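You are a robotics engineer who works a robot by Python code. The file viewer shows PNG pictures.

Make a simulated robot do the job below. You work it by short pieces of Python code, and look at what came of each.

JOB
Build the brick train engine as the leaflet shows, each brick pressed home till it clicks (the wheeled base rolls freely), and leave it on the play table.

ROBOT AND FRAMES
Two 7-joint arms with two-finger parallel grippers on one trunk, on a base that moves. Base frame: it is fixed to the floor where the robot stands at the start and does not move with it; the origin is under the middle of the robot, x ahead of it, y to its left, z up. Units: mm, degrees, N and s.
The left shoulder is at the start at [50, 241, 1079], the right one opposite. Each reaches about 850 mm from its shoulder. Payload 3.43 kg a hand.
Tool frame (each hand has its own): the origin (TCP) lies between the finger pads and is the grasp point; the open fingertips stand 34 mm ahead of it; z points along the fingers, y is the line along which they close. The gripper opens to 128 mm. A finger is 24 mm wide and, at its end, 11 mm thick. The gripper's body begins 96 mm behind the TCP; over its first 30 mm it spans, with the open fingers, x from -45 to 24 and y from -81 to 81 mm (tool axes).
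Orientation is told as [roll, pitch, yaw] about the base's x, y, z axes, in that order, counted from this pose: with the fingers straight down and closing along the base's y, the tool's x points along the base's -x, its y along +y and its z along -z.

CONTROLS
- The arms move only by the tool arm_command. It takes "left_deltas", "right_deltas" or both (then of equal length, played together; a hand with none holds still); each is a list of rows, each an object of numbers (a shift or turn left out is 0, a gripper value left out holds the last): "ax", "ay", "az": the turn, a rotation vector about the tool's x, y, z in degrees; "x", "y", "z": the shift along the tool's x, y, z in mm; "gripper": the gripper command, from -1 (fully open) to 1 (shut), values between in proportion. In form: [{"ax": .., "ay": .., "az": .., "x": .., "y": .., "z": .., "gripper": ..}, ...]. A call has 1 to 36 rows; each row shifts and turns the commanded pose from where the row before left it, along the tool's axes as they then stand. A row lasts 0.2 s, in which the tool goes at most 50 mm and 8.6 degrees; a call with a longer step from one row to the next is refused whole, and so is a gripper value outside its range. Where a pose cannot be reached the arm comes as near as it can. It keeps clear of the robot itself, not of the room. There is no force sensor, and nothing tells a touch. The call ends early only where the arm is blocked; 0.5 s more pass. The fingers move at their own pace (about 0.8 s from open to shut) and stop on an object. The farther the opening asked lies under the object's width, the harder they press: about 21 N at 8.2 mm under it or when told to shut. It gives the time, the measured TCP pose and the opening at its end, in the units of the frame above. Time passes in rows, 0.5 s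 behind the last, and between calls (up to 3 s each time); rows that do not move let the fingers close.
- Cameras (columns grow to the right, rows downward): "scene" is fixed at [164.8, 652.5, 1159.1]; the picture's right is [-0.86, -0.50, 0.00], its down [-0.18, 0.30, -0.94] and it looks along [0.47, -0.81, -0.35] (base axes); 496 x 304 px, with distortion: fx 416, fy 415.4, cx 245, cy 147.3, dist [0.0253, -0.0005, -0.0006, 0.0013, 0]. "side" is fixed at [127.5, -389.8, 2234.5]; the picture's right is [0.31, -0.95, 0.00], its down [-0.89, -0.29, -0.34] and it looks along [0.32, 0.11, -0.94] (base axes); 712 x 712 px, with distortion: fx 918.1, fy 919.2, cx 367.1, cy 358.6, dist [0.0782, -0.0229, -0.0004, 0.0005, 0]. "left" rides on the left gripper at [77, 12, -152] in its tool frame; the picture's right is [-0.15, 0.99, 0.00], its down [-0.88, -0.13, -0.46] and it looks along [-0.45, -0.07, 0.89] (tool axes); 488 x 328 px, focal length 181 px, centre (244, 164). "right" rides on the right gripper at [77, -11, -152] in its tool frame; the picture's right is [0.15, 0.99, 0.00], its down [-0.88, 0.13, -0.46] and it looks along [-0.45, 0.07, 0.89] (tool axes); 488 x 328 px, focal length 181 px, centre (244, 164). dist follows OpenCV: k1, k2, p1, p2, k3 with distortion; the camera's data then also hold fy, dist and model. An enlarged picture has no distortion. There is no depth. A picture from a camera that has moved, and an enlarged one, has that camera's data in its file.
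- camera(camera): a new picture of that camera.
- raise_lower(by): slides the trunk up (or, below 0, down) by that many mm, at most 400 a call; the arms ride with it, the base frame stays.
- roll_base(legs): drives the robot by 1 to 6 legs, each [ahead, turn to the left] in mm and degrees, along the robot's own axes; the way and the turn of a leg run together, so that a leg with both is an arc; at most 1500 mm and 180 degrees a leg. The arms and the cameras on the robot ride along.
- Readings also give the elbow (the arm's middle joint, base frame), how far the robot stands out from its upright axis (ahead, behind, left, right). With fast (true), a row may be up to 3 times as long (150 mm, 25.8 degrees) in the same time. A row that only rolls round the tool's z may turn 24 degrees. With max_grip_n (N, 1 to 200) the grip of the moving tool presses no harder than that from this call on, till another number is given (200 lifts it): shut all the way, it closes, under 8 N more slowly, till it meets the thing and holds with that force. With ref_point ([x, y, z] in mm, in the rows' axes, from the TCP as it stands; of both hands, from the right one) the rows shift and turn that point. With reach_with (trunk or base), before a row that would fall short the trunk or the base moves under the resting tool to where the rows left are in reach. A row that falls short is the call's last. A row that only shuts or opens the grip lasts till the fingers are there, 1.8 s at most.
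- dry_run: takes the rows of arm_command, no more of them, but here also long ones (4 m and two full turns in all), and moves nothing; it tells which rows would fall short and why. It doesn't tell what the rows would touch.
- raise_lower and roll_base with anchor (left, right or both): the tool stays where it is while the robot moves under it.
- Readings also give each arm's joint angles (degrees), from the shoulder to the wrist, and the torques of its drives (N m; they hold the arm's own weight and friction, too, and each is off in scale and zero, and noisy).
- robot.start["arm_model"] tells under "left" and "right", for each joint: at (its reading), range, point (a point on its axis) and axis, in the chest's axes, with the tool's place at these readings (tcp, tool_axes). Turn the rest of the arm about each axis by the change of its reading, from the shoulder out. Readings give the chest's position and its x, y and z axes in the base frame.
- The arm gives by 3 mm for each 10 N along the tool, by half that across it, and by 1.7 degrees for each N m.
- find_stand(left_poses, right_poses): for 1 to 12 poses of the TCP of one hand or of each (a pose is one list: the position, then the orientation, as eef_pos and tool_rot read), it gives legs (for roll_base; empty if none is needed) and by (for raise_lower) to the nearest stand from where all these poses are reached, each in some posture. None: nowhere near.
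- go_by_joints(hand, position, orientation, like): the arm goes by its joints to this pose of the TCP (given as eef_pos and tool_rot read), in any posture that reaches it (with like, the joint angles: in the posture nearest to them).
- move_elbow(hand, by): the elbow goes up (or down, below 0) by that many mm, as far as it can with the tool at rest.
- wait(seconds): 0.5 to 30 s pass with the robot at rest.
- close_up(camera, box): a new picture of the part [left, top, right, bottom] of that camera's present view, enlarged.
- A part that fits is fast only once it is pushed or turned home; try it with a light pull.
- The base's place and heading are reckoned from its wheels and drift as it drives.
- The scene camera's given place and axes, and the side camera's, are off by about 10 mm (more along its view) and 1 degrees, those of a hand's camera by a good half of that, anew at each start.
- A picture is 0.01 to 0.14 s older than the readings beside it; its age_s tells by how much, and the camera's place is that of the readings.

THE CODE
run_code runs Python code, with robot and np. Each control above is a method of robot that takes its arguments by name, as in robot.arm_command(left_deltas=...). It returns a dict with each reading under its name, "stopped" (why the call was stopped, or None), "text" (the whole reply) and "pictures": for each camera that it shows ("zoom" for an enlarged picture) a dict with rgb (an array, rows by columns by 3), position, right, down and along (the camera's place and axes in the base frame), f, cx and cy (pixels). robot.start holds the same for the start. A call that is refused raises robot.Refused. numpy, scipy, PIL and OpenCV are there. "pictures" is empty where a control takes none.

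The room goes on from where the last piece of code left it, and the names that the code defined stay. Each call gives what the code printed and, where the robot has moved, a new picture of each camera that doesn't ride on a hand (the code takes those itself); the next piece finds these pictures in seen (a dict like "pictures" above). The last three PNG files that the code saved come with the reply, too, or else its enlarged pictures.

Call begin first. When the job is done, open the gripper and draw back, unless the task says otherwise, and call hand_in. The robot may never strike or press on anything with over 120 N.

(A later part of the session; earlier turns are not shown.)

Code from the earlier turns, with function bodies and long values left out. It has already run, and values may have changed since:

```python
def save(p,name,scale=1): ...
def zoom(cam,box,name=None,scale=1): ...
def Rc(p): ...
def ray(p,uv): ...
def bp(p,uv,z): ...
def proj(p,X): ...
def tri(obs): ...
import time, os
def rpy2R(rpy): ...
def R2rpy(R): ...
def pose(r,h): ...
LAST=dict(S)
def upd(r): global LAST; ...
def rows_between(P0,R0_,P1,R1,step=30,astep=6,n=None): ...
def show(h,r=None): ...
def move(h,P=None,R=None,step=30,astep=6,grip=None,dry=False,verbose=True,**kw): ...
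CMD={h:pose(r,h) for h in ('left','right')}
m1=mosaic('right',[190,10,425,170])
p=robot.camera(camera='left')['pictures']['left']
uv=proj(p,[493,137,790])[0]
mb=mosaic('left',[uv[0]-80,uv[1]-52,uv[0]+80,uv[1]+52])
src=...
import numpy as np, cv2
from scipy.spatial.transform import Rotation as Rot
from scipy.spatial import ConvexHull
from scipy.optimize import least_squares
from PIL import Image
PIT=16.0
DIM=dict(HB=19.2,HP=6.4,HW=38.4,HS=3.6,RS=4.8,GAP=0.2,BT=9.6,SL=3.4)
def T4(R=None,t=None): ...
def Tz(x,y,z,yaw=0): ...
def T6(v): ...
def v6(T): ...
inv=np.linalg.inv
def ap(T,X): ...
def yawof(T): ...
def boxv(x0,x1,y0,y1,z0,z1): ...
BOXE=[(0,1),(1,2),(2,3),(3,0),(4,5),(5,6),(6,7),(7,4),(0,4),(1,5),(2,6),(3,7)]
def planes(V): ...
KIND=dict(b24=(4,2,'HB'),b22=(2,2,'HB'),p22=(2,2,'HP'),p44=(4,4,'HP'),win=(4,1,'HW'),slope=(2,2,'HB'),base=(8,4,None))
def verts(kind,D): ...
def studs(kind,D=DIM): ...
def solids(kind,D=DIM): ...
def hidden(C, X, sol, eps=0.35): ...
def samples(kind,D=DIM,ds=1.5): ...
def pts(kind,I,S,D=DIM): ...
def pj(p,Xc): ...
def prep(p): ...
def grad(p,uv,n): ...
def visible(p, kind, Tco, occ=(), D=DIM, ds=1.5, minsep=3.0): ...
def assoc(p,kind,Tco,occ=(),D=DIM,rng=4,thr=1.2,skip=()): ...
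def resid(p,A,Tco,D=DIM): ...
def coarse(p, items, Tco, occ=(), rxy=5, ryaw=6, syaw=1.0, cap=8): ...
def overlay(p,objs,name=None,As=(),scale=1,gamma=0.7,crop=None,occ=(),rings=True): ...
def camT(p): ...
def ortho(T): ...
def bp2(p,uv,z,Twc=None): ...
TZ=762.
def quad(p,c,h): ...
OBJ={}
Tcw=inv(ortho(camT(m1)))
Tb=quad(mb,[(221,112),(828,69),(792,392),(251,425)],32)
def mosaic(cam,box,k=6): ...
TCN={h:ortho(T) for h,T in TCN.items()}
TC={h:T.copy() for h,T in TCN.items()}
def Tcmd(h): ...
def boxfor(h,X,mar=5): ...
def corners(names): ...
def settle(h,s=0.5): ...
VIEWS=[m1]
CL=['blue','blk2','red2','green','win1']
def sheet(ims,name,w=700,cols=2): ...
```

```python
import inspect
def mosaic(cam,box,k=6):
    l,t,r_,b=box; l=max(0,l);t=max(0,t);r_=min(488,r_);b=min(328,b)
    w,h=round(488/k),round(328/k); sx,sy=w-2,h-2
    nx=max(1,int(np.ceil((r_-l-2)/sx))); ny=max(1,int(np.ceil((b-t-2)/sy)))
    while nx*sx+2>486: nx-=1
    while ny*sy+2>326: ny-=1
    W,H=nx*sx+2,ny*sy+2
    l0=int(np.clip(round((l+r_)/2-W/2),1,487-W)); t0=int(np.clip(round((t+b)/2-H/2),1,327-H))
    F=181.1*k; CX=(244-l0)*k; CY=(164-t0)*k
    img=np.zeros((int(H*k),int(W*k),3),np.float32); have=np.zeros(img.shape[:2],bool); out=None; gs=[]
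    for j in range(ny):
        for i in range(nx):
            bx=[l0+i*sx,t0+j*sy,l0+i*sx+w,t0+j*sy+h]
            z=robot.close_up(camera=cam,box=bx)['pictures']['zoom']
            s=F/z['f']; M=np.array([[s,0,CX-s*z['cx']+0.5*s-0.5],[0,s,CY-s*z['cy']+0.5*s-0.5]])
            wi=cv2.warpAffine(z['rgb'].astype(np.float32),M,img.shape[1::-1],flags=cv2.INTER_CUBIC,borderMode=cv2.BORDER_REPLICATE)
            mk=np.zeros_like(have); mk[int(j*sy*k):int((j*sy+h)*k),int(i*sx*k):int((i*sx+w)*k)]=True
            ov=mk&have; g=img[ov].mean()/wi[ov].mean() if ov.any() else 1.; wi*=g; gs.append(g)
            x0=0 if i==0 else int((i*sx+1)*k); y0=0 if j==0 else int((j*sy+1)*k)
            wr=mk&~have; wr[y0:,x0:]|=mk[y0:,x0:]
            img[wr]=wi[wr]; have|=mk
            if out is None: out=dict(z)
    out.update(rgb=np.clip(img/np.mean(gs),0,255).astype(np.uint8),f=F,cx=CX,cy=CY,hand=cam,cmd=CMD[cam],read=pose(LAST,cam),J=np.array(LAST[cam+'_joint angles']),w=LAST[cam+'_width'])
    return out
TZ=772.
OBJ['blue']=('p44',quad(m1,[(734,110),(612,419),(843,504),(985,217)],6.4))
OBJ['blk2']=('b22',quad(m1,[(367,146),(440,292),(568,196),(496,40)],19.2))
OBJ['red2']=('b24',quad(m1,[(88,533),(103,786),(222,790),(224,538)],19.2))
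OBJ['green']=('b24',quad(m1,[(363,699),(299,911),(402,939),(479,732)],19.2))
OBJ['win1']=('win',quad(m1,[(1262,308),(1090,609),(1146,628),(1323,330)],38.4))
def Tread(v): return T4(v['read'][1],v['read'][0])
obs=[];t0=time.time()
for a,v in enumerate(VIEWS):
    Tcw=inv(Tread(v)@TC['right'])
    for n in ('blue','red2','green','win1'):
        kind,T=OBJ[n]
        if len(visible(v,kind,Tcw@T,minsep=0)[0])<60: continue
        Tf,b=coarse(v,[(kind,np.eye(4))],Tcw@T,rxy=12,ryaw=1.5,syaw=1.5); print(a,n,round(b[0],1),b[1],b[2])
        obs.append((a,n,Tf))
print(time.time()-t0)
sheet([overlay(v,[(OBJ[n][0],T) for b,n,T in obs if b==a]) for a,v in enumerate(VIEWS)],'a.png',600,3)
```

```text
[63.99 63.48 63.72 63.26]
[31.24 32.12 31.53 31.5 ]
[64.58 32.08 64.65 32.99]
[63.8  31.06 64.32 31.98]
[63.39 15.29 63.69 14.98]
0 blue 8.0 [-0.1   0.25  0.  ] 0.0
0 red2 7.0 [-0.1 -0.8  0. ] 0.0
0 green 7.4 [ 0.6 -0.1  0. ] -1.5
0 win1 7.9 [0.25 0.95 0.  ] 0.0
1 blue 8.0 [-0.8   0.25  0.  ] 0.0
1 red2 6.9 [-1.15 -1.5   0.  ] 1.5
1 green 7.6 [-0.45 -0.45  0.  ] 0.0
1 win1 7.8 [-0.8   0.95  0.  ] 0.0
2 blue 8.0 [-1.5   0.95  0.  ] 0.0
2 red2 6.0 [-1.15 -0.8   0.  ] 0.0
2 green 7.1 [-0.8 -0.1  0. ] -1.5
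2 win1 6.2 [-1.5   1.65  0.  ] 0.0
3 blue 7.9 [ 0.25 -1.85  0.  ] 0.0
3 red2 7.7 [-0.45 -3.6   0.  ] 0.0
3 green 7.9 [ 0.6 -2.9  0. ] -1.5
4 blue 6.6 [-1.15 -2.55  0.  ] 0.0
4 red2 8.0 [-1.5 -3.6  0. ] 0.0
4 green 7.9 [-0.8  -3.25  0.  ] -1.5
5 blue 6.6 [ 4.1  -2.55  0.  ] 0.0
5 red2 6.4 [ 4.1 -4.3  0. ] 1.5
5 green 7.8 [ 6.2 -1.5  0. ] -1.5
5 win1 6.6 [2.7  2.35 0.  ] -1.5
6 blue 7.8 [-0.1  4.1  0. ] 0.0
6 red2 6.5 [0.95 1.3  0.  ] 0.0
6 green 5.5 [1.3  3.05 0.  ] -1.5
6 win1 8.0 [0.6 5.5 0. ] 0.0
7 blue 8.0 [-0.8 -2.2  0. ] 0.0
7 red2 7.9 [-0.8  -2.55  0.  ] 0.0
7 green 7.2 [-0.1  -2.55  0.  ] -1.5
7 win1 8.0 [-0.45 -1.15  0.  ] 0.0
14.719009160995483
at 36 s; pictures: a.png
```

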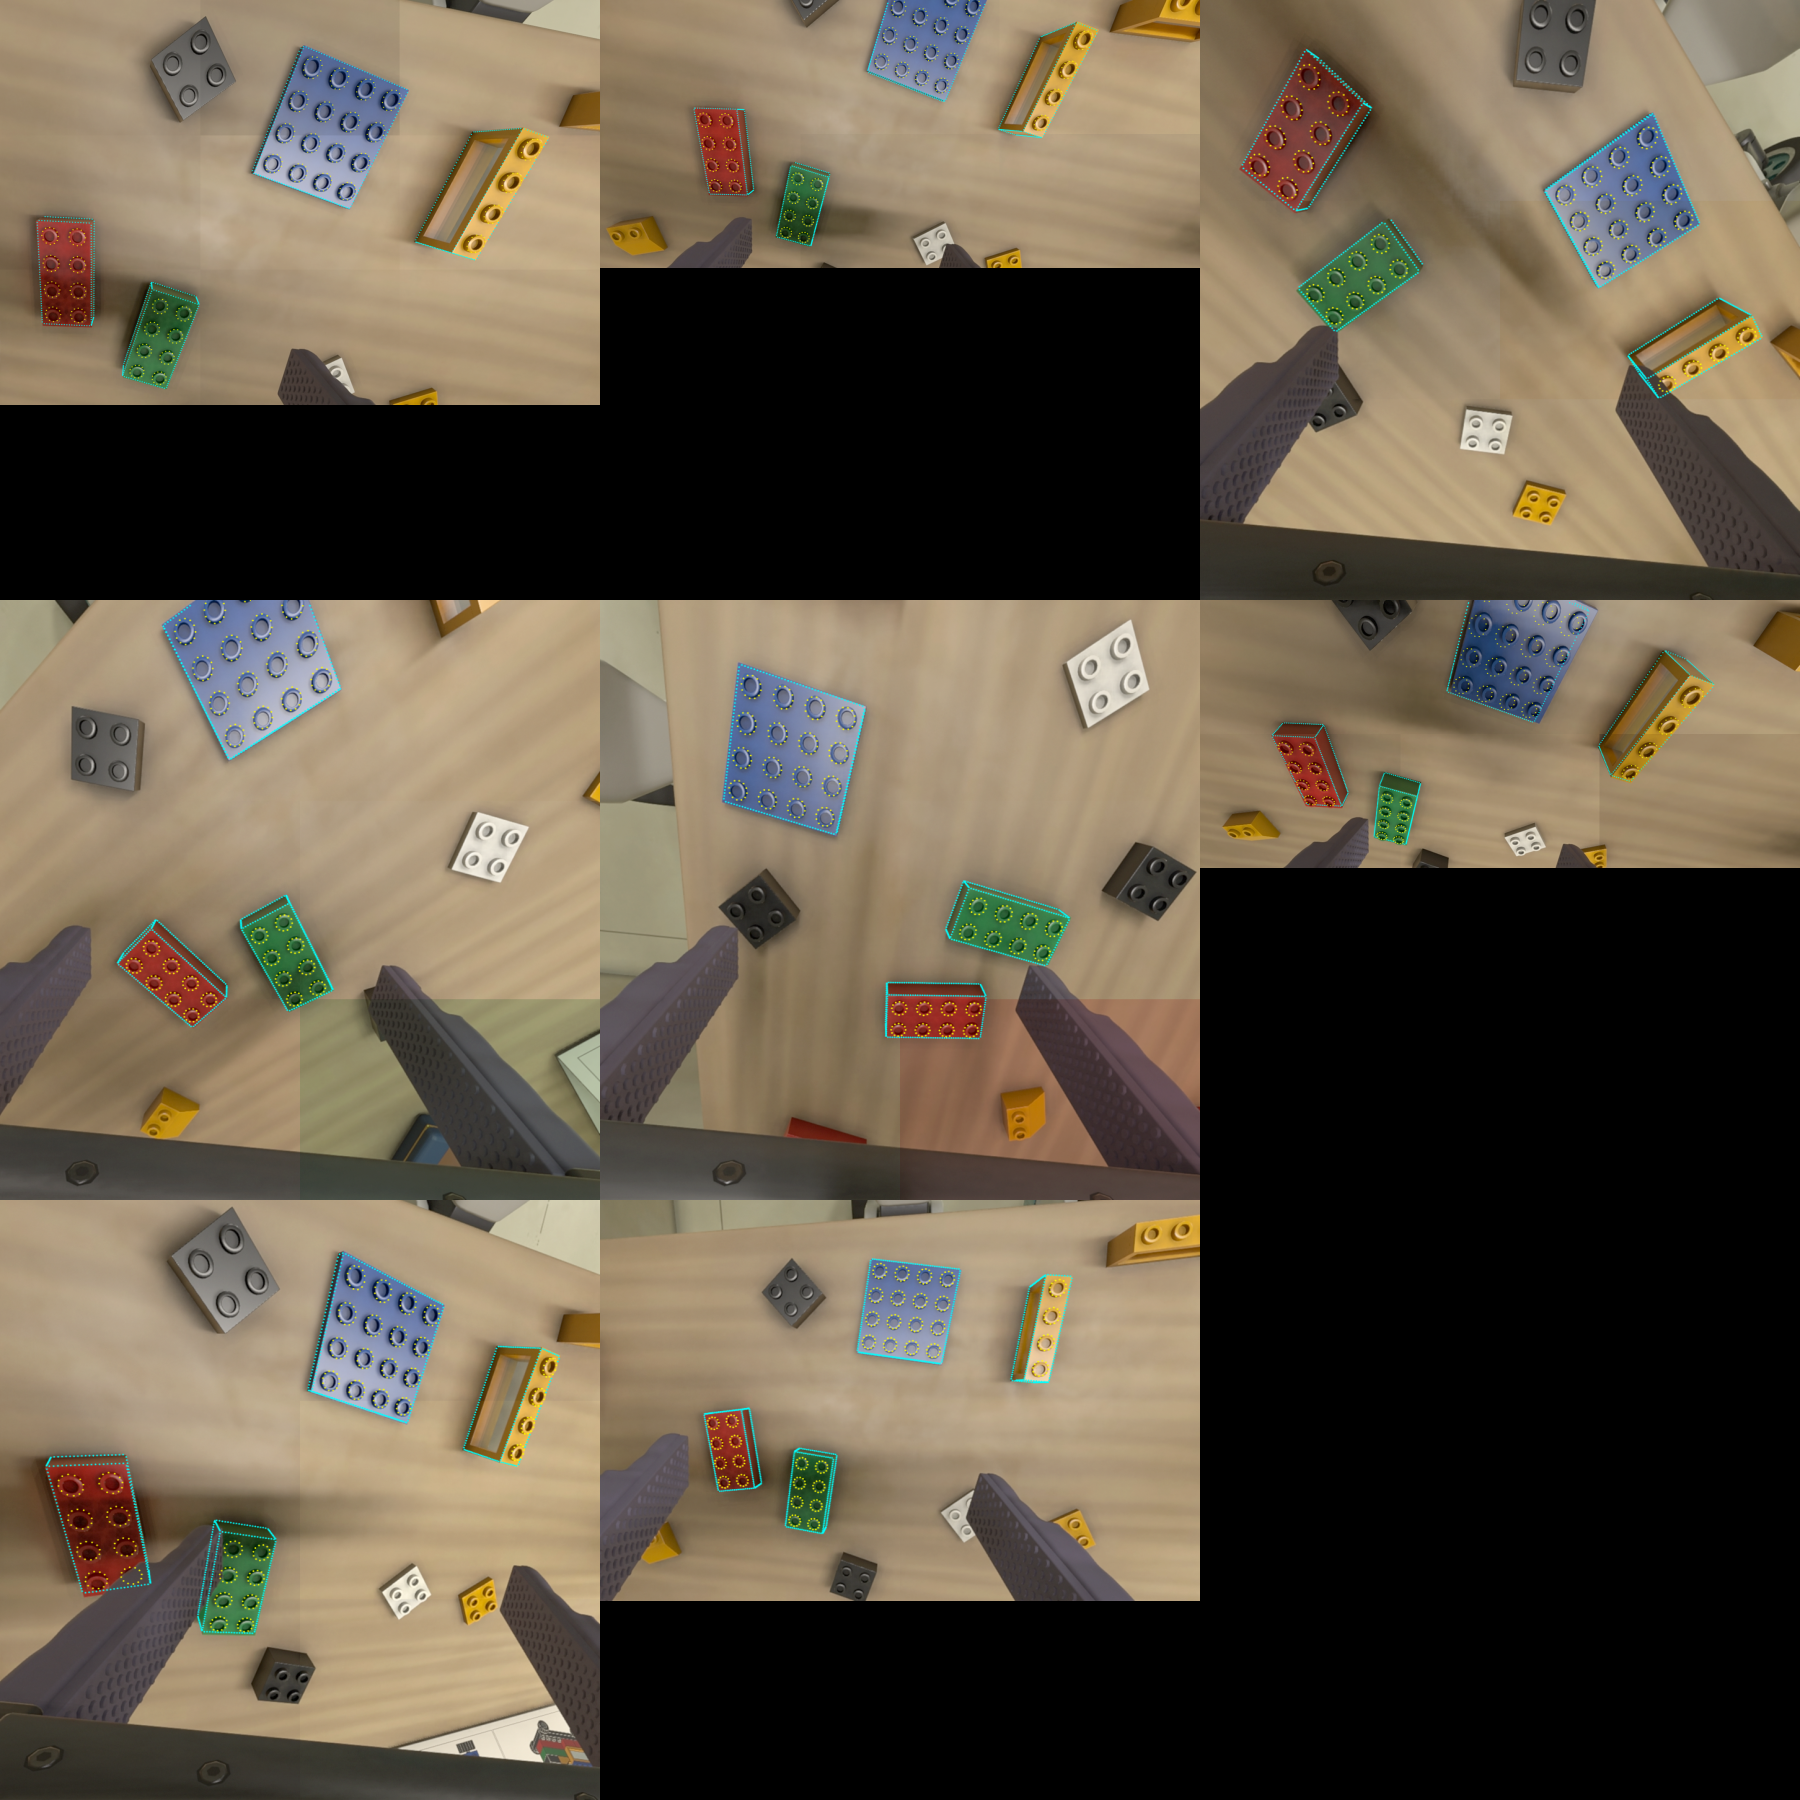

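```python
names=['blue','red2','green','win1']
T0=[Tread(v)@TC['right'] for v in VIEWS]
x0=np.r_[np.concatenate([[OBJ[n][1][0,3],OBJ[n][1][1,3],yawof(OBJ[n][1])] for n in names]),np.zeros(6*len(VIEWS)),[19.2,6.4,38.4,0.2,1.0]]
def unpack(x):
    O={n:Tz(x[3*i],x[3*i+1],TZ,x[3*i+2]) for i,n in enumerate(names)}; o=3*len(names)
    C=[inv(T0[a]@T6(x[o+6*a:o+6*a+6])) for a in range(len(VIEWS))]
    D=dict(DIM,HB=x[-5],HP=x[-4],HW=x[-3],GAP=x[-2]); return O,C,D,x[-1]
def f1(x):
    O,C,D,fs=unpack(x); r=[]
    for a,n,Tf in obs:
        Vv=verts(OBJ[n][0],DIM)[0]; r.append((pj(VIEWS[a],ap(C[a]@O[n],Vv))-pj(VIEWS[a],ap(Tf,Vv))).ravel())
    return np.r_[np.concatenate(r),(x-x0)[12:-5]*0.3,(x-x0)[-5:]*10,(x-x0)[:3]*10]
x=least_squares(f1,x0,loss='soft_l1').x
for rng in (6,4,3,2.5):
    O,C,D,fs=unpack(x); AS=[]
    for a,n,_ in obs:
        A=assoc(dict(VIEWS[a],f=VIEWS[a]['f']*fs),OBJ[n][0],C[a]@O[n],D=D,rng=rng); AS.append((a,n,A))
    def f2(x):
        O,C,D,fs=unpack(x)
        return np.r_[np.concatenate([resid(dict(VIEWS[a],f=VIEWS[a]['f']*fs),A,C[a]@O[n],D) for a,n,A in AS]),(x-x0)[12:-5]*0.01,(x-x0)[:3]*10,(x[-1]-1)*(1e4 if rng>3 else 1)]
    s=least_squares(f2,x,loss='cauchy',f_scale=0.5,x_scale='jac',max_nfev=15); x=s.x; print(rng,np.median(abs(s.fun)),x[-5:].round(4).tolist())
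O,C,D,fs=unpack(x)
for n in names: print(n,O[n][:3,3],yawof(O[n]))
sheet([overlay(VIEWS[a],[(OBJ[n][0],C[a]@O[n]) for n in names],crop=10) for a in (5,6)],'a.png',1400,1)
```

```text
6 0.33965982052844357 [18.8998, 6.2375, 38.7555, -0.0793, 1.0]
4 0.15557970126054466 [18.6108, 6.0139, 37.9293, 0.5468, 1.0]
3 0.15870895354314785 [18.6127, 6.0148, 37.898, 0.5682, 0.9989]
2.5 0.16117834405113718 [18.6136, 6.0209, 37.9023, 0.5733, 0.999]
blue [ 519.9  -230.97  772.  ] 2.7355560918255173
red2 [ 645.01 -345.4   772.  ] 18.219127869664135
green [ 664.59 -276.21  772.  ] 3.1988758071728216
win1 [ 519.55 -141.07  772.  ] 5.303686805995726
at 36 s; pictures: a.png
```

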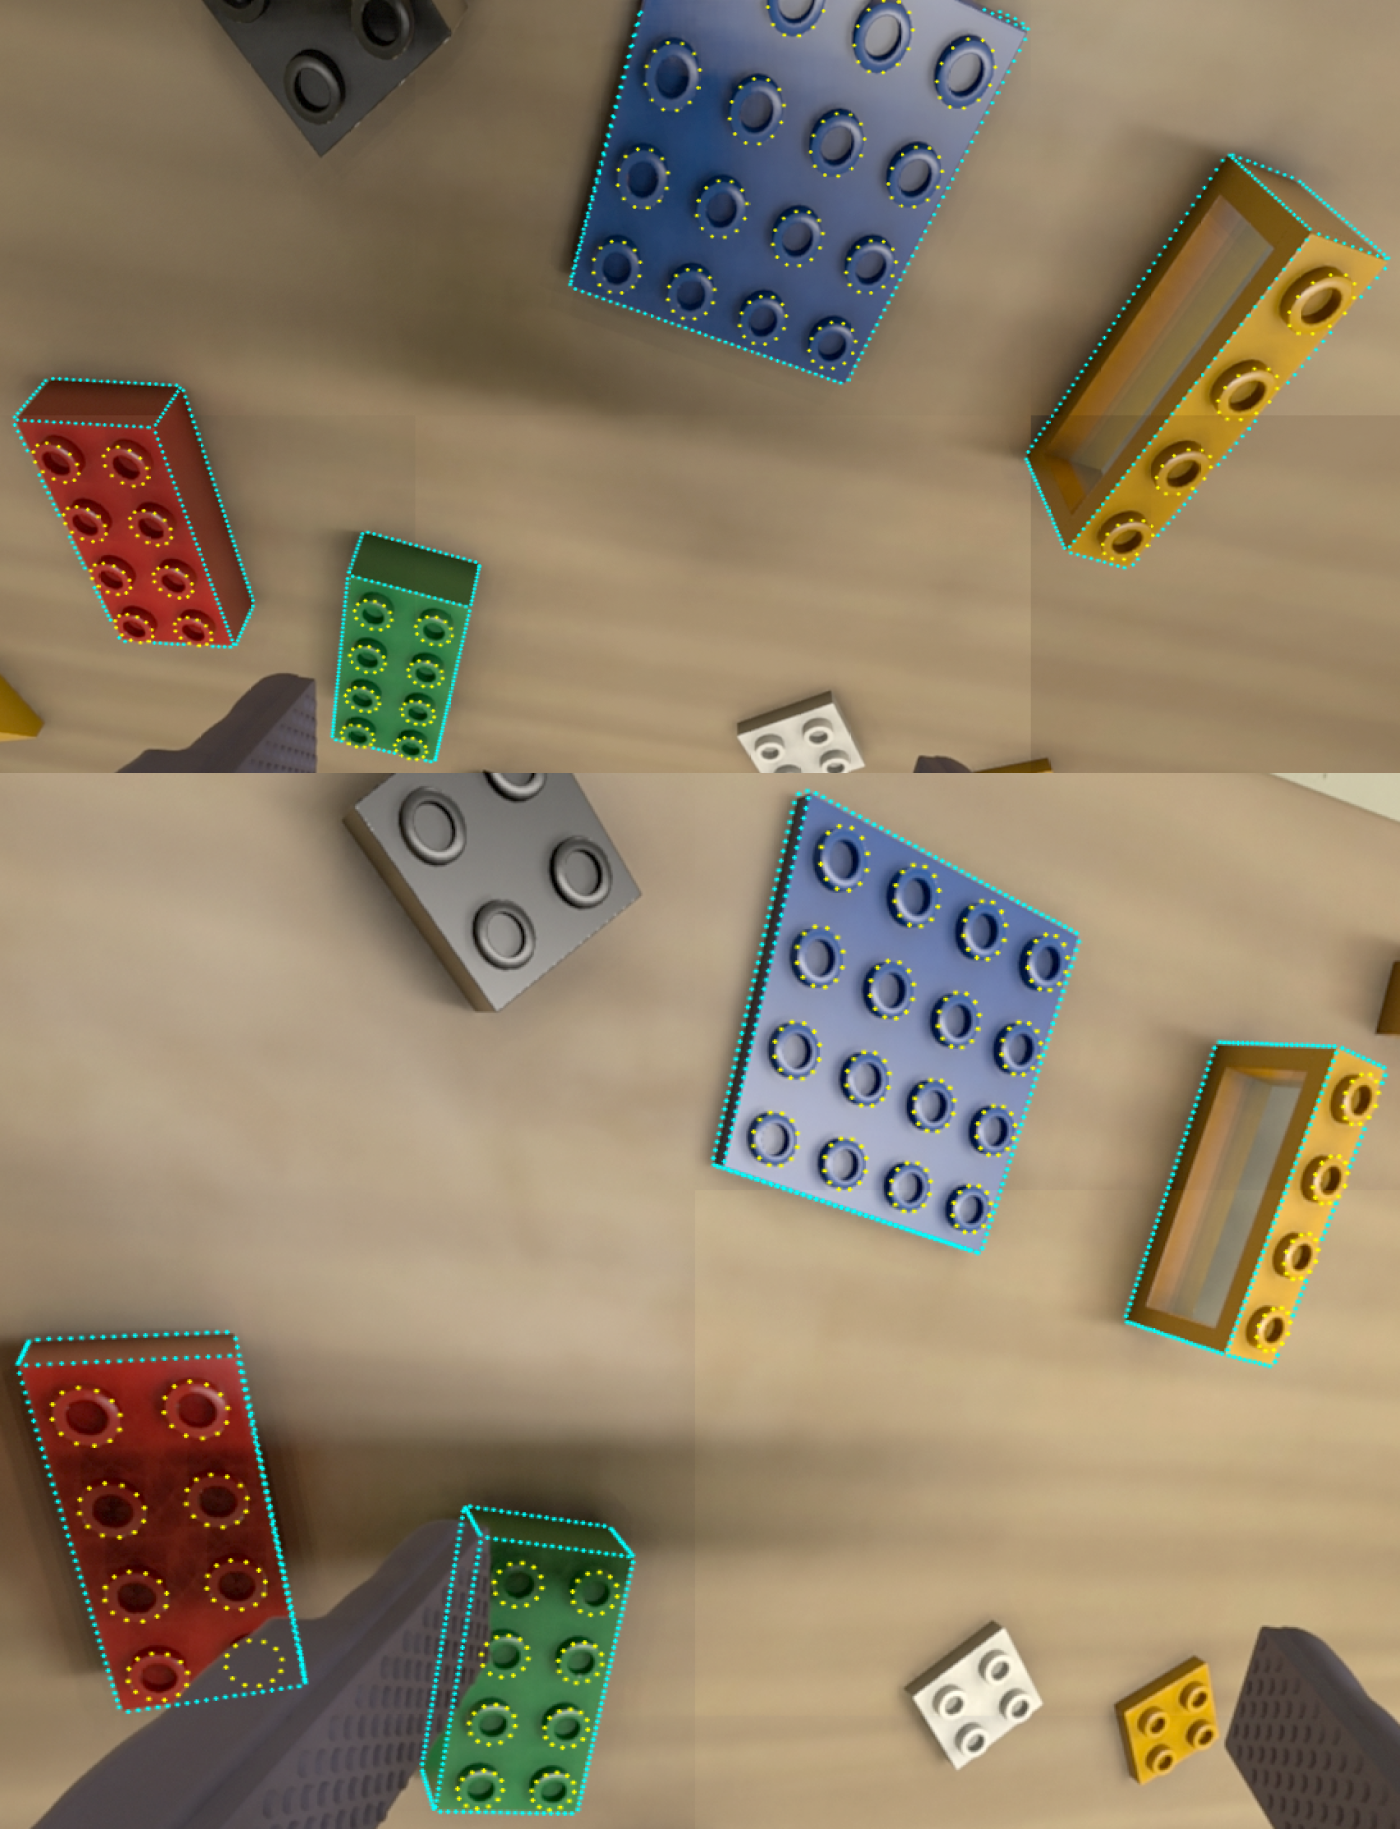

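```python
DIM.update(HB=18.62,HP=6.02,HW=37.9,GAP=0.55,HS=3.5,RS=4.6)
Cv=[inv(c) for c in C]
def he(Ts,use,fixs=False):
    def f(y):
        Tc=TCN['right']@T6(y[:6]); W=T4(t=[600,-250,TZ])@T6(y[6:12])@T4(t=[-600,250,-TZ]); r=[]
        for a in use:
            c=Cv[a].copy(); c[:3,3]=np.array([600,-250,TZ])+(c[:3,3]-[600,-250,TZ])*y[12]
            E=inv(Ts[a])@W@c@inv(Tc); e=v6(E); r.append(np.r_[e[:3],e[3:]*4])
        return np.r_[np.concatenate(r),(y[12]-1)*(1e4 if fixs else 1)]
    s=least_squares(f,np.r_[np.zeros(12),1]); return s
for nm,Ts,use in (('cmd',[T4(v['cmd'][1],v['cmd'][0]) for v in VIEWS],range(7)),('read',[Tread(v) for v in VIEWS],range(8)),('cam',[ortho(camT(v))@inv(TCN['right']) for v in VIEWS],range(8))):
  for fx in (False,True):
    s=he(Ts,use,fx); print(nm,s.x[:6],s.x[6:12],round(s.x[12],4),'cam in tool',(TCN['right']@T6(s.x[:6]))[:3,3]); 
  print(s.fun[:-1].reshape(-1,6)/[1,1,1,4,4,4])
```

```text
cmd [-3.52 -1.03 -2.11 -0.22  0.74  0.66] [-0.46 -1.52 10.82 -0.09 -0.06 -0.49] 0.9924 cam in tool [  78.34  -14.76 -153.4 ]
cmd [-3.65 -0.58 -3.55 -0.22  0.75  0.65] [-0.39 -1.47 10.25 -0.09 -0.06 -0.47] 1.0 cam in tool [  78.58  -14.92 -154.9 ]
[[-1.49 -0.18 -0.91 -0.03  0.07  0.02]
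 [-0.47  0.54  0.77 -0.07  0.13 -0.  ]
 [ 0.43 -0.12 -0.33  0.18 -0.08 -0.02]
 [ 0.73  0.3   1.21  0.12  0.14 -0.03]
 [-0.2  -0.46  0.2  -0.16 -0.12 -0.12]
 [ 0.26 -0.56  0.06  0.1   0.    0.09]
 [ 0.74  0.48 -1.   -0.13 -0.15  0.07]]
read [-4.17 -0.89 -2.7  -0.07  0.54  0.82] [-0.73 -1.75  8.06 -0.02  0.05 -0.55] 1.0015 cam in tool [  78.39  -15.42 -154.  ]
read [-4.15 -0.96 -2.42 -0.07  0.54  0.82] [-0.73 -1.75  8.19 -0.02  0.05 -0.55] 1.0 cam in tool [  78.34  -15.39 -153.72]
[[ 0.64  0.5   0.29  0.05 -0.07  0.05]
 [-0.61 -0.28 -0.08  0.01 -0.01  0.03]
 [-0.27 -0.15  0.43 -0.18  0.    0.01]
 [ 0.11  0.67 -0.51  0.09  0.24 -0.1 ]
 [-0.31 -0.22 -0.01 -0.1  -0.07  0.01]
 [-0.35  0.04  0.06  0.01  0.06  0.13]
 [ 0.13 -0.55 -0.33  0.05 -0.01 -0.07]
 [ 0.65 -0.01  0.14  0.07 -0.13 -0.05]]
cam [-3.64 -0.26 -3.48 -0.11  0.47  0.88] [-0.52 -0.97  5.8  -0.06  0.04 -0.58] 1.0101 cam in tool [  78.26  -14.87 -154.98]
cam [-3.47 -0.75 -1.58 -0.12  0.47  0.87] [-0.58 -0.98  6.74 -0.06  0.04 -0.58] 1.0 cam in tool [  77.87  -14.63 -153.06]
[[ 0.59  0.58 -0.25  0.03  0.06 -0.03]
 [ 0.13  0.58  0.51 -0.1   0.13 -0.04]
 [-0.42 -1.17 -0.72 -0.03 -0.01 -0.  ]
 [ 0.61 -0.63  0.31  0.    0.15 -0.06]
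 [-0.43  0.53  0.14 -0.06 -0.03  0.02]
 [-0.57 -0.07 -0.69 -0.07 -0.05  0.03]
 [-0.04 -0.3  -0.21  0.09 -0.11  0.06]
 [ 0.13  0.48  0.91  0.14 -0.15  0.02]]
at 36 s; pictures: none, as the robot has not moved
```

```python
s=he([Tread(v) for v in VIEWS],range(8),True)
TC['right']=TCN['right']@T6(s.x[:6]); W=T4(t=[600,-250,TZ])@T6(s.x[6:12])@T4(t=[-600,250,-TZ])
for n in names:
    T=W@O[n]; OBJ[n]=(OBJ[n][0],Tz(T[0,3],T[1,3],780.2,yawof(T)))
T=W@OBJ['blk2'][1]; OBJ['blk2']=('b22',Tz(T[0,3],T[1,3],780.2,yawof(T)))
TZ=780.2
CMD['right']=pose(LAST,'right')
move('right',[640,-300,920],[0,0,12])
r=upd(robot.raise_lower(by=100)); print(r['text']); CMD={h:pose(r,h) for h in ('left','right')}
fa=mosaic('right',[140,125,215,175]); fb=mosaic('right',[280,135,355,185])
def ov_finger(p,h,w):
    im=cv2.resize((255*(p['rgb']/255.)**0.5).astype(np.uint8),None,fx=2,fy=2,interpolation=cv2.INTER_CUBIC)
    for sg in (-1,1):
        X=[[x,sg*w/2,z] for x in (-12,12) for z in np.arange(34,-20,-2)]+[[x,sg*w/2,34] for x in range(-12,13,2)]+[[12,sg*(w/2+y),34] for y in range(0,12)]
        for u,v in (pj(p,ap(inv(TC[h]),np.array(X,float)))+.5)*2-.5: cv2.circle(im,(int(u),int(v)),2,(0,255,0),-1)
    return im
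sheet([ov_finger(fa,'right',128),ov_finger(fb,'right',128)],'a.png',972,1)
```

```text
right t 37.2 pos [ 638.  -300.1  920.8] rot [-0.1  0.4 12. ] w 128.1 err [-2.  -0.1  0.8] [-0.18  0.37  0.  ] J [ -56.  128.   66.  120.  -71.   84. -118.] elb [ 538. -583. 1185.]
time: 39.0
left_eef_pos: [559.0, 109.0, 1030.8]
left_tool_rot: [-0.2, 0.1, 12.2]
left_width: 128.0
left_joint angles: [109.9, 51.4, -95.6, 119.3, 105.7, -92.5, 68.7]
left_joint torques: [10.81, -0.91, 6.81, -2.3, 0.19, -0.27, 0.0]
left_elbow: [377.9, 351.1, 1248.5]
right_eef_pos: [637.9, -301.3, 1020.8]
right_tool_rot: [-0.4, 0.2, 12.0]
right_width: 128.1
right_joint angles: [-55.9, 128.3, 65.6, 120.2, -70.5, 83.4, -117.9]
right_joint torques: [10.75, 2.14, 5.61, -2.11, 0.14, 0.13, -0.08]
right_elbow: [537.5, -582.5, 1285.4]
trunk travel left (down, up): [-350.0, 51.0]
robot x, y, heading: [222.6, -161.6, 11.0]
stands out: [425.0, 280.0, 532.0, 540.0]
chest position: [225.9, -159.6, 1178.5]
chest axes: [[0.981, 0.194, -0.0002], [-0.194, 0.981, 0.0], [0.0002, 0.0, 1.0]]
at 39 s; pictures: scene, side, a.png
```

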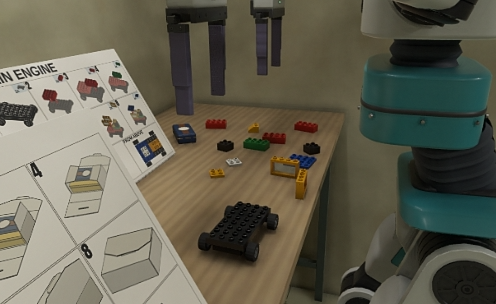

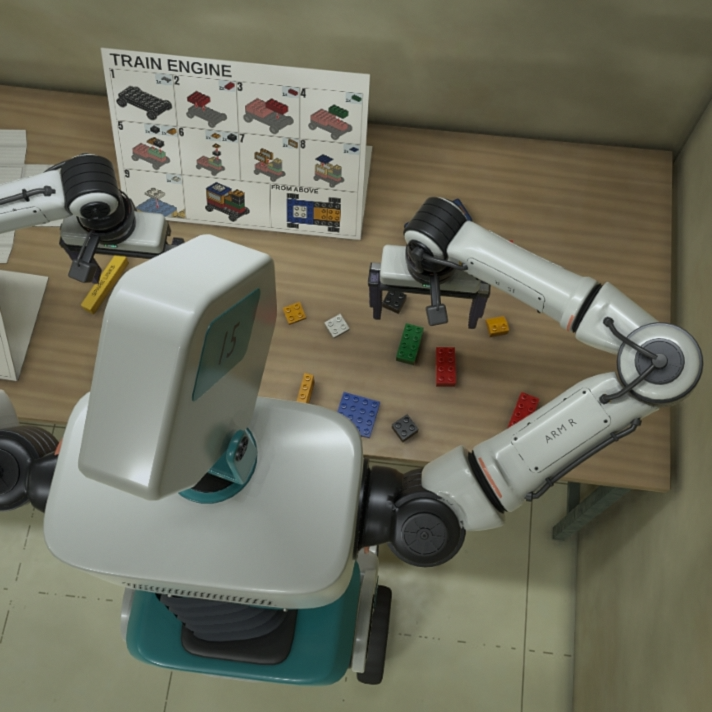

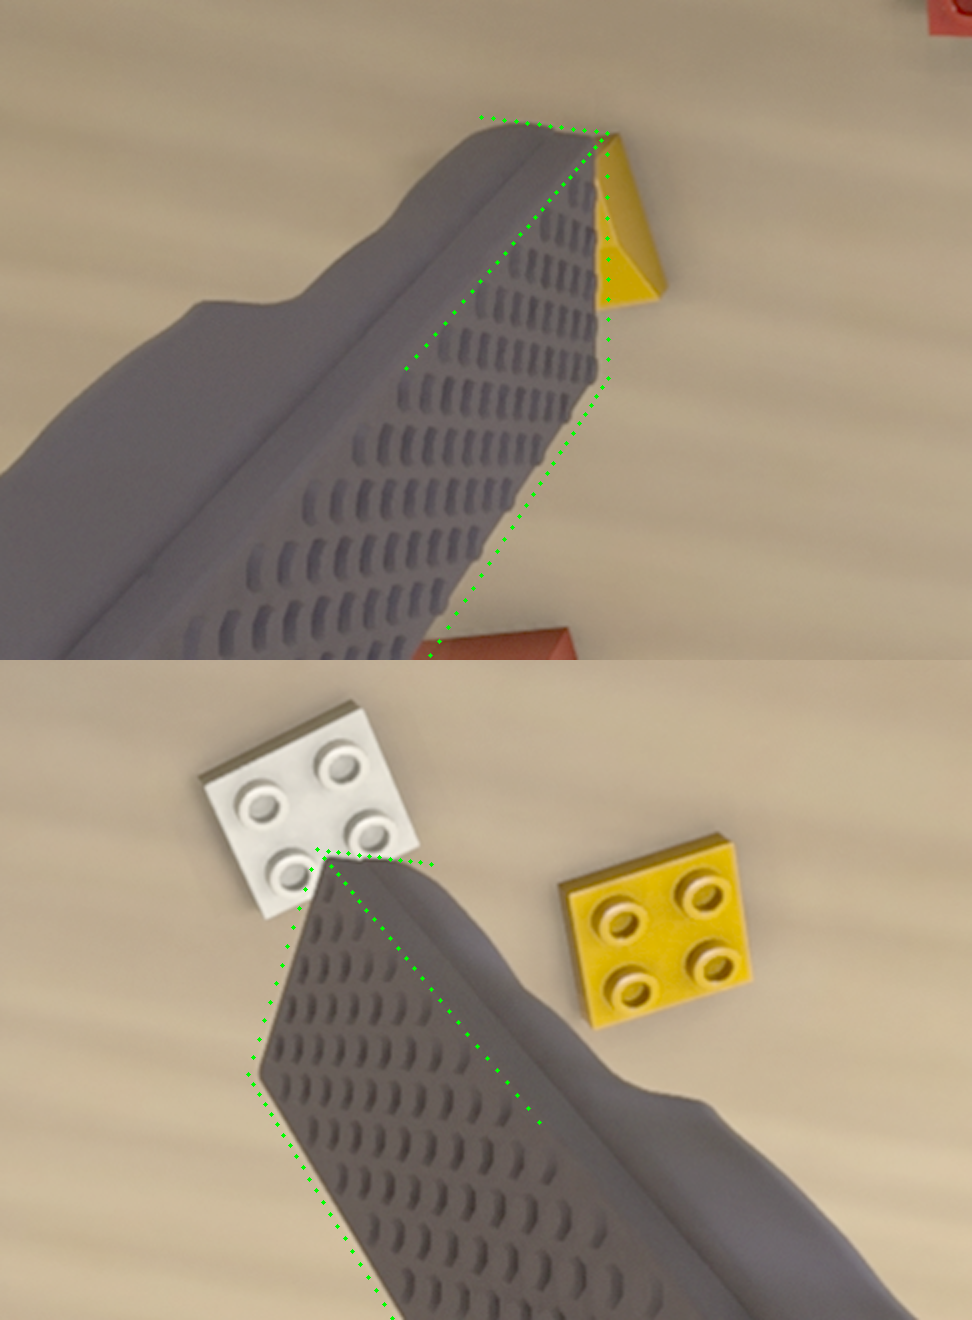

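```python
OBJ['base']=('base',Tz(478,143,TZ+32,97))
LV=[]
for P,rpy in [([540,90,910],[0,0,12]),([520,60,910],[0,0,-45]),([500,100,920],[0,0,-85]),([520,100,900],[0,-25,12]),([500,80,910],[-20,0,0]),([540,80,920],[0,0,55])]:
    t=move('left',P,rpy,dry=True)
    if 'every row' not in t: print(P,rpy,t); continue
    move('left',P,rpy,verbose=False); settle('left',1); show('left')
    X=np.r_[corners(['base']),[[450,-70,820],[450,-100,780]]]
    LV.append(mosaic('left',boxfor('left',X,15),k=4))
sheet([v['rgb'] for v in LV],'a.png',750,2)
```

```text
left t 41.5 pos [539.1  89.7 910.9] rot [ 0.1 -0.3 11.9] w 128.0 err [-0.9 -0.3  0.9] [ 0.16 -0.27 -0.1 ] J [  97.   50. -105.  126.   88.  -80.   76.] elb [ 394.  348. 1199.]
left t 44.9 pos [520.6  61.5 910.8] rot [  0.2   0.2 -45.2] w 128.0 err [0.6 1.5 0.8] [ 0.28 -0.   -0.2 ] J [  96.   46. -104.  130.   87.  -80.   27.] elb [ 410.  335. 1203.]
left t 47.8 pos [500.5 100.1 919. ] rot [  0.    0.3 -85.1] w 128.0 err [ 0.5  0.1 -1. ] [ 0.3   0.03 -0.1 ] J [ 101.   56. -106.  134.   89.  -81.  -18.] elb [ 366.  366. 1206.]
[520, 100, 900] [0, -25, 12] left hand would fall short: row 11, 12, 13, 14, 15, 16, 17 (row 11: joint 4 at its end (1 is at the shoulder); short by 1.0 mm and 6.0 degrees; the last pose is in reach with the trunk moved by -200.0 mm; with reach_with the robot looks for a place from which the rows are in reach)
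left t 52.1 pos [499.   80.6 910.8] rot [-19.9   0.1  -0.5] w 128.0 err [-1.   0.6  0.8] [ 0.1  0.1 -0.5] J [  94.   68. -105.  132.   96.  -65.   49.] elb [ 308.  387. 1185.]
left t 55.6 pos [539.3  79.5 920.8] rot [ 0.1 -0.1 54.5] w 128.0 err [-0.7 -0.5  0.8] [ 0.14  0.02 -0.5 ] J [ 101.   48. -107.  126.   91.  -79.  121.] elb [ 402.  344. 1213.]
at 56 s; pictures: scene, side
```

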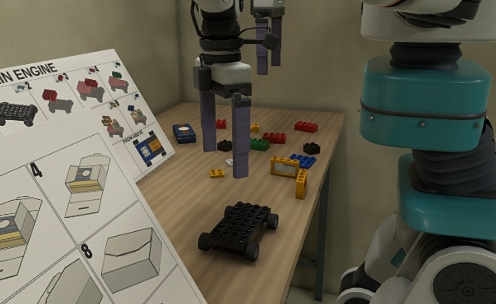

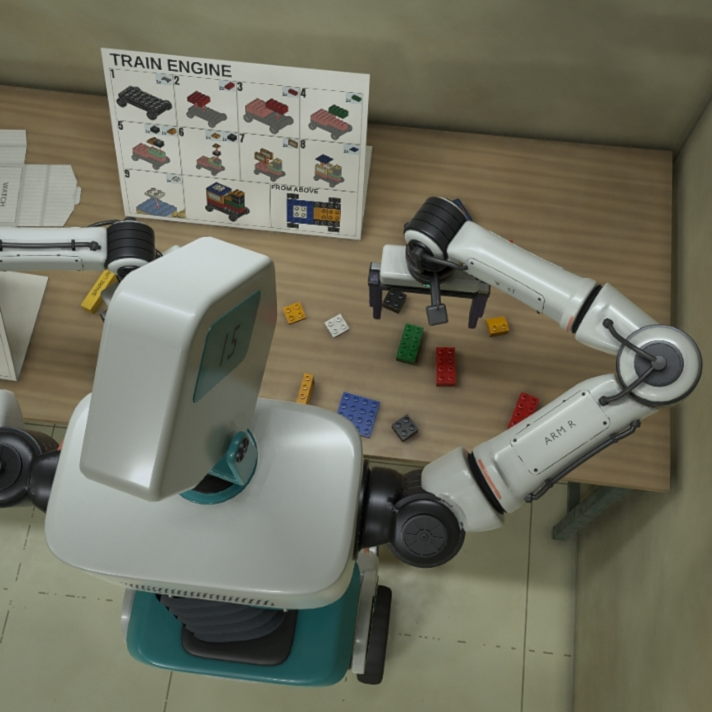

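```python
print([v['rgb'].shape for v in LV], os.path.getsize('a.png'))
sheet([v['rgb'] for v in LV],'b.png',600,3)
```

```text
[(648, 1448, 3), (968, 968, 3), (968, 488, 3), (648, 1448, 3), (968, 968, 3)] 2599032
at 56 s; pictures: b.png
```

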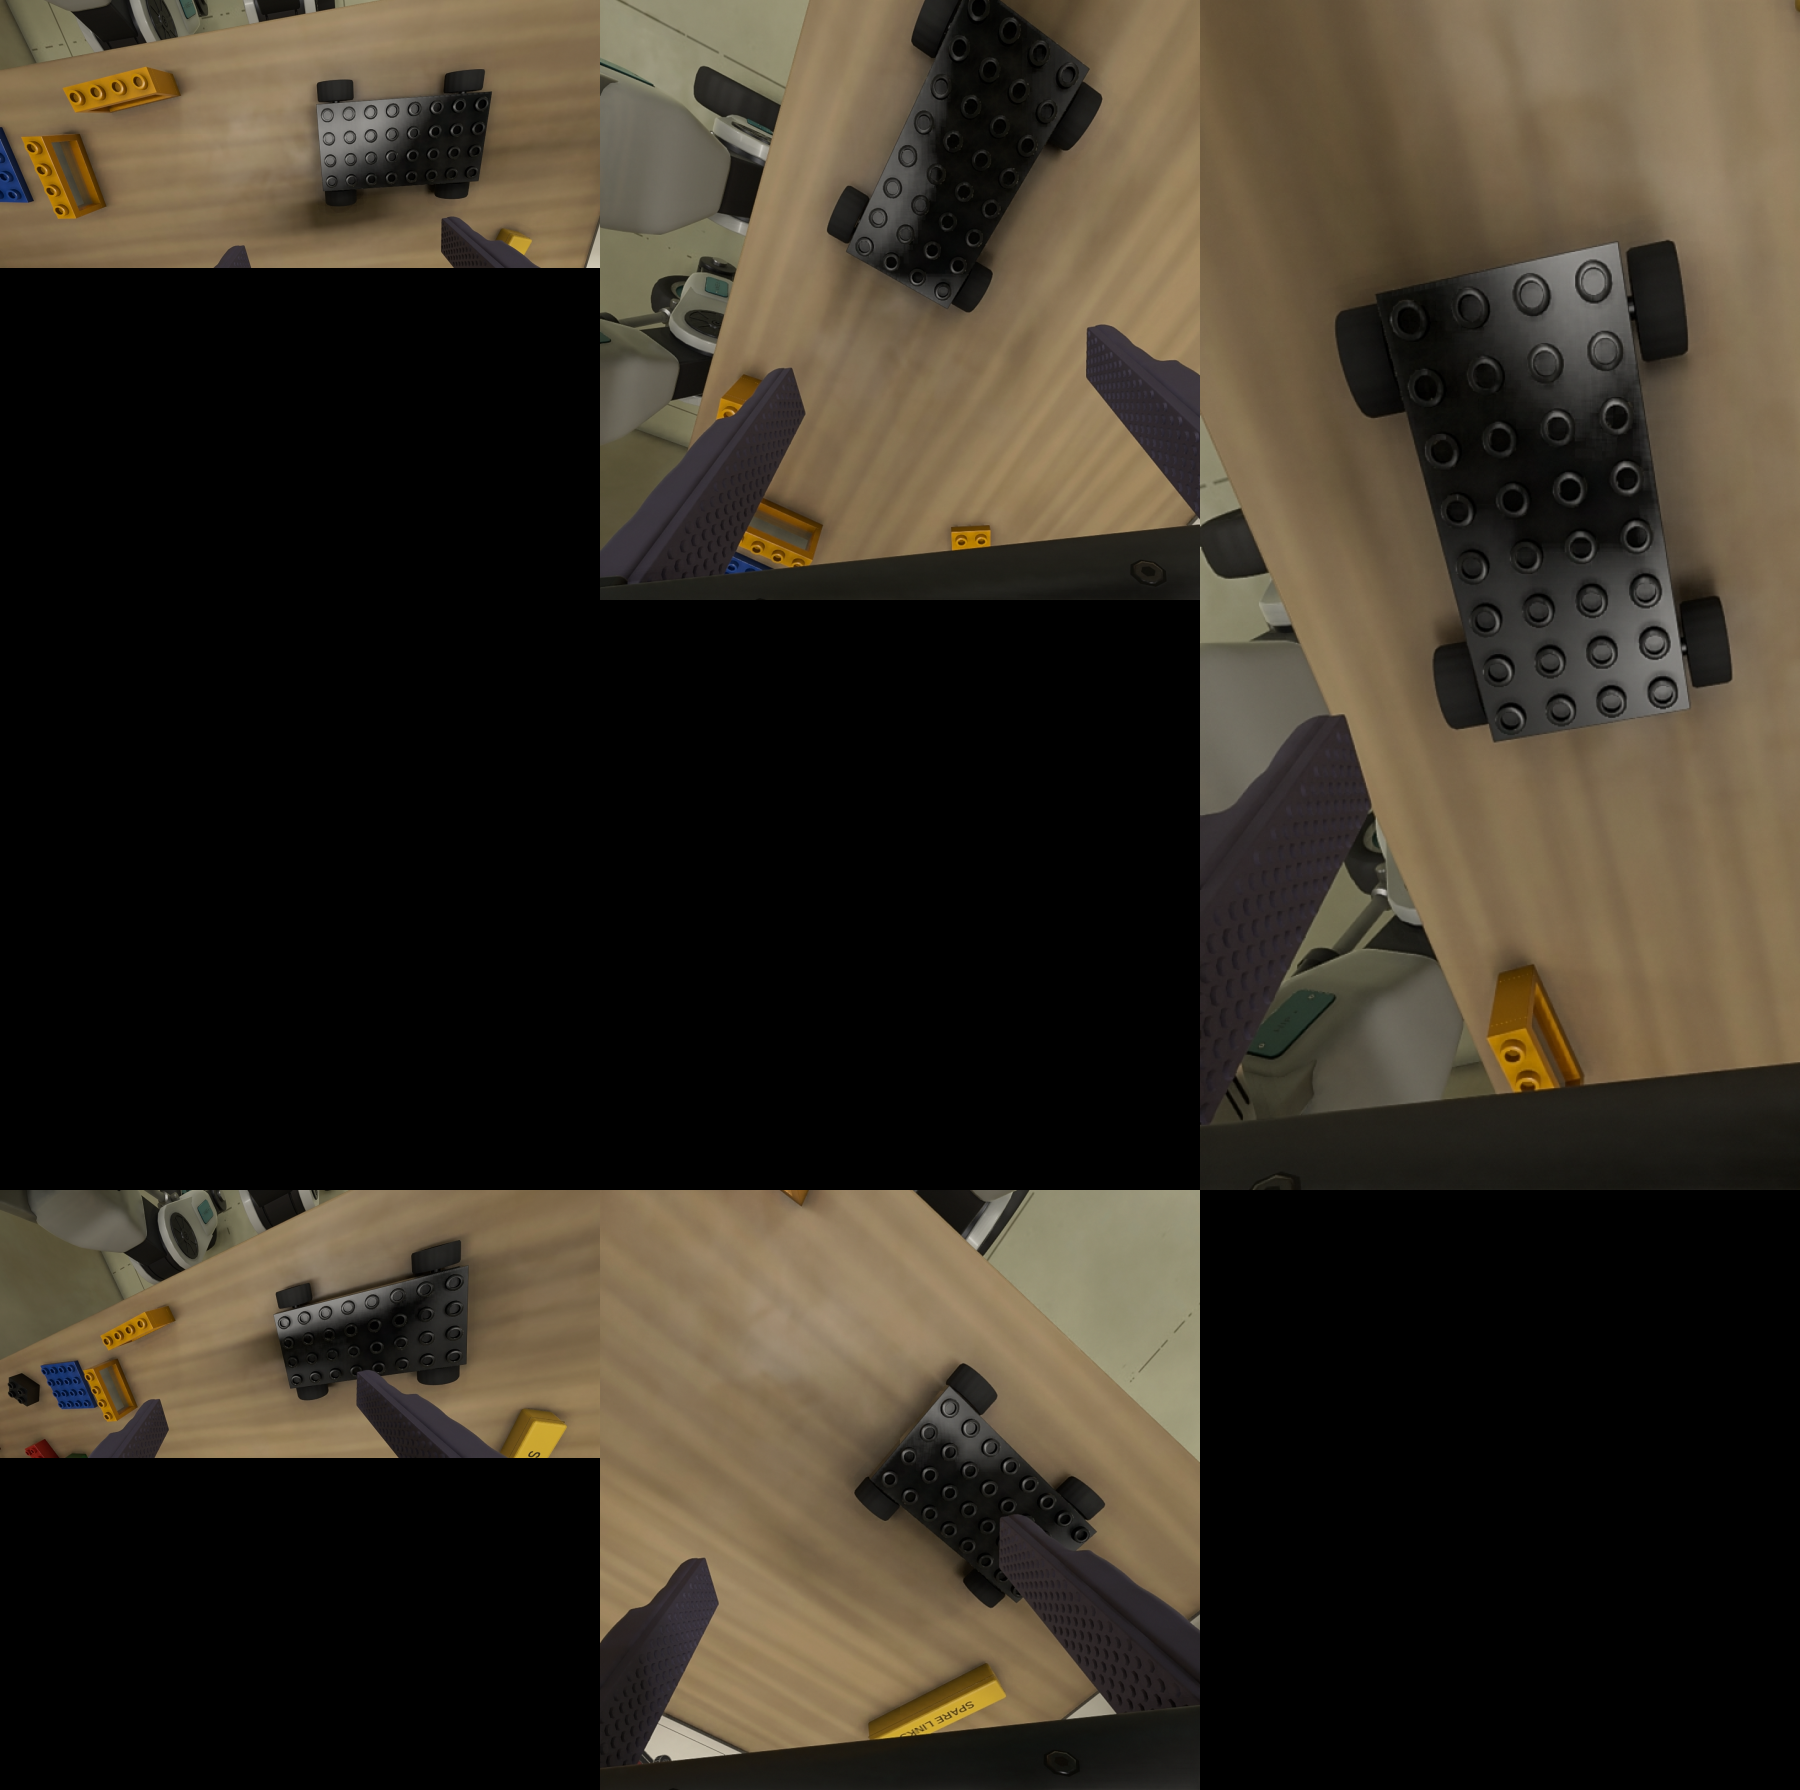

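```python
LV2=LV+[mb]
OBJ['base']=('base',Tz(478,140,TZ+32,97))
lobs=[]
for a,v in enumerate(LV2):
    Tcw=inv(Tread(v)@TC['left'])
    for n in ('base','win1','blue'):
        kind,T=OBJ[n]
        if n!='base' and (a not in (0,3) or (n=='blue' and a==0)): continue
        Tf,b=coarse(v,[(kind,np.eye(4))],Tcw@T,rxy=12,ryaw=1,syaw=1); print(a,n,round(b[0],1),b[1],b[2]); lobs.append((a,n,Tf))
def unp(y):
    Tc=TCN['left']@T6(y[:6]); Ob=dict(base=Tz(*y[6:10]),win1=OBJ['win1'][1],blue=OBJ['blue'][1])
    return Tc,Ob,[inv(Tread(v)@T6(y[11+6*a:17+6*a])@Tc) for a,v in enumerate(LV2)],dict(DIM,BT=y[10])
y0=np.r_[np.zeros(6),478,140,TZ+32,97,9.6,np.zeros(6*len(LV2))]
pri=np.r_[[.2]*3,[1.5]*3,0,0,0,0,0.3,np.tile([2,2,2,8,8,8],len(LV2))]
def g1(y):
    Tc,Ob,Cs,D=unp(y); r=[]
    for a,n,Tf in lobs:
        Vv=verts(OBJ[n][0],DIM)[0]; r.append((pj(LV2[a],ap(Cs[a]@Ob[n],Vv))-pj(LV2[a],ap(Tf,Vv))).ravel()*0.3)
    return np.r_[np.concatenate(r),(y-y0)*pri]
y=least_squares(g1,y0,loss='soft_l1').x; print(y[:11])
for rng in (7,4,3):
    Tc,Ob,Cs,D=unp(y)
    AS=[(a,n,assoc(LV2[a],OBJ[n][0],Cs[a]@Ob[n],D=D,rng=rng)) for a,n,_ in lobs]
    def g2(y):
        Tc,Ob,Cs,D=unp(y)
        r=np.concatenate([resid(LV2[a],A,Cs[a]@Ob[n],D) for a,n,A in AS]); r=np.sign(r)*np.sqrt(np.log1p((r/0.5)**2))*0.7
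        return np.r_[r,(y-y0)*pri]
    s=least_squares(g2,y,x_scale='jac',max_nfev=20); y=s.x; print(np.median(abs(s.fun)),y[:11])
print(y[11:].reshape(-1,6))
Tc,Ob,Cs,D=unp(y); TC['left']=Tc; OBJ['base']=('base',Ob['base']); print(Tc[:3,3])
sheet([overlay(LV2[a],[(OBJ[n][0],Cs[a]@Ob[n]) for b,n,_ in lobs if b==a],crop=40) for a in (0,3)],'a.png',1300,1)
```

```text
0 base 7.4 [ 0.25 -0.45  0.  ] 0.0
0 win1 8.0 [1.65 6.55 0.  ] 0.0
1 base 7.7 [-3.95 -7.8   0.  ] 0.0
2 base 7.7 [-9.9  -6.75  0.  ] 0.0
3 base 6.1 [-1.15 -0.8   0.  ] 0.0
3 win1 8.0 [2.   7.95 0.  ] -1.0
3 blue 8.0 [1.3  7.95 0.  ] -1.0
4 base 6.8 [-0.45  4.8   0.  ] 0.0
5 base 7.1 [ 1.65 -1.85  0.  ] 0.0
[ -8.46  -0.31   0.02   0.19   0.1    0.05 478.16 132.75 812.35  96.99   9.6 ]
0.34062223280927095 [ -6.99  -0.11  -0.46   0.32  -0.04  -0.22 477.54 134.09 811.4   97.25  11.  ]
0.2997930190393319 [ -6.85   0.01  -0.55   0.34  -0.06  -0.2  477.55 134.18 811.47  97.24  11.51]
0.2997776136878906 [ -6.84   0.02  -0.54   0.34  -0.06  -0.21 477.55 134.17 811.45  97.24  11.52]
[[-0.7   0.87 -0.47 -0.08  0.03  0.12]
 [ 1.21 -0.9   0.4   0.15  0.05 -0.04]
 [ 1.05 -0.7  -0.31  0.09  0.12 -0.02]
 [-0.72  0.65 -0.27 -0.11 -0.15 -0.01]
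 [-1.25  0.54  1.26 -0.01 -0.17 -0.13]
 [ 0.42 -0.54 -0.63 -0.06  0.13  0.07]]
[  78.23    5.27 -152.49]
at 56 s; pictures: a.png
```

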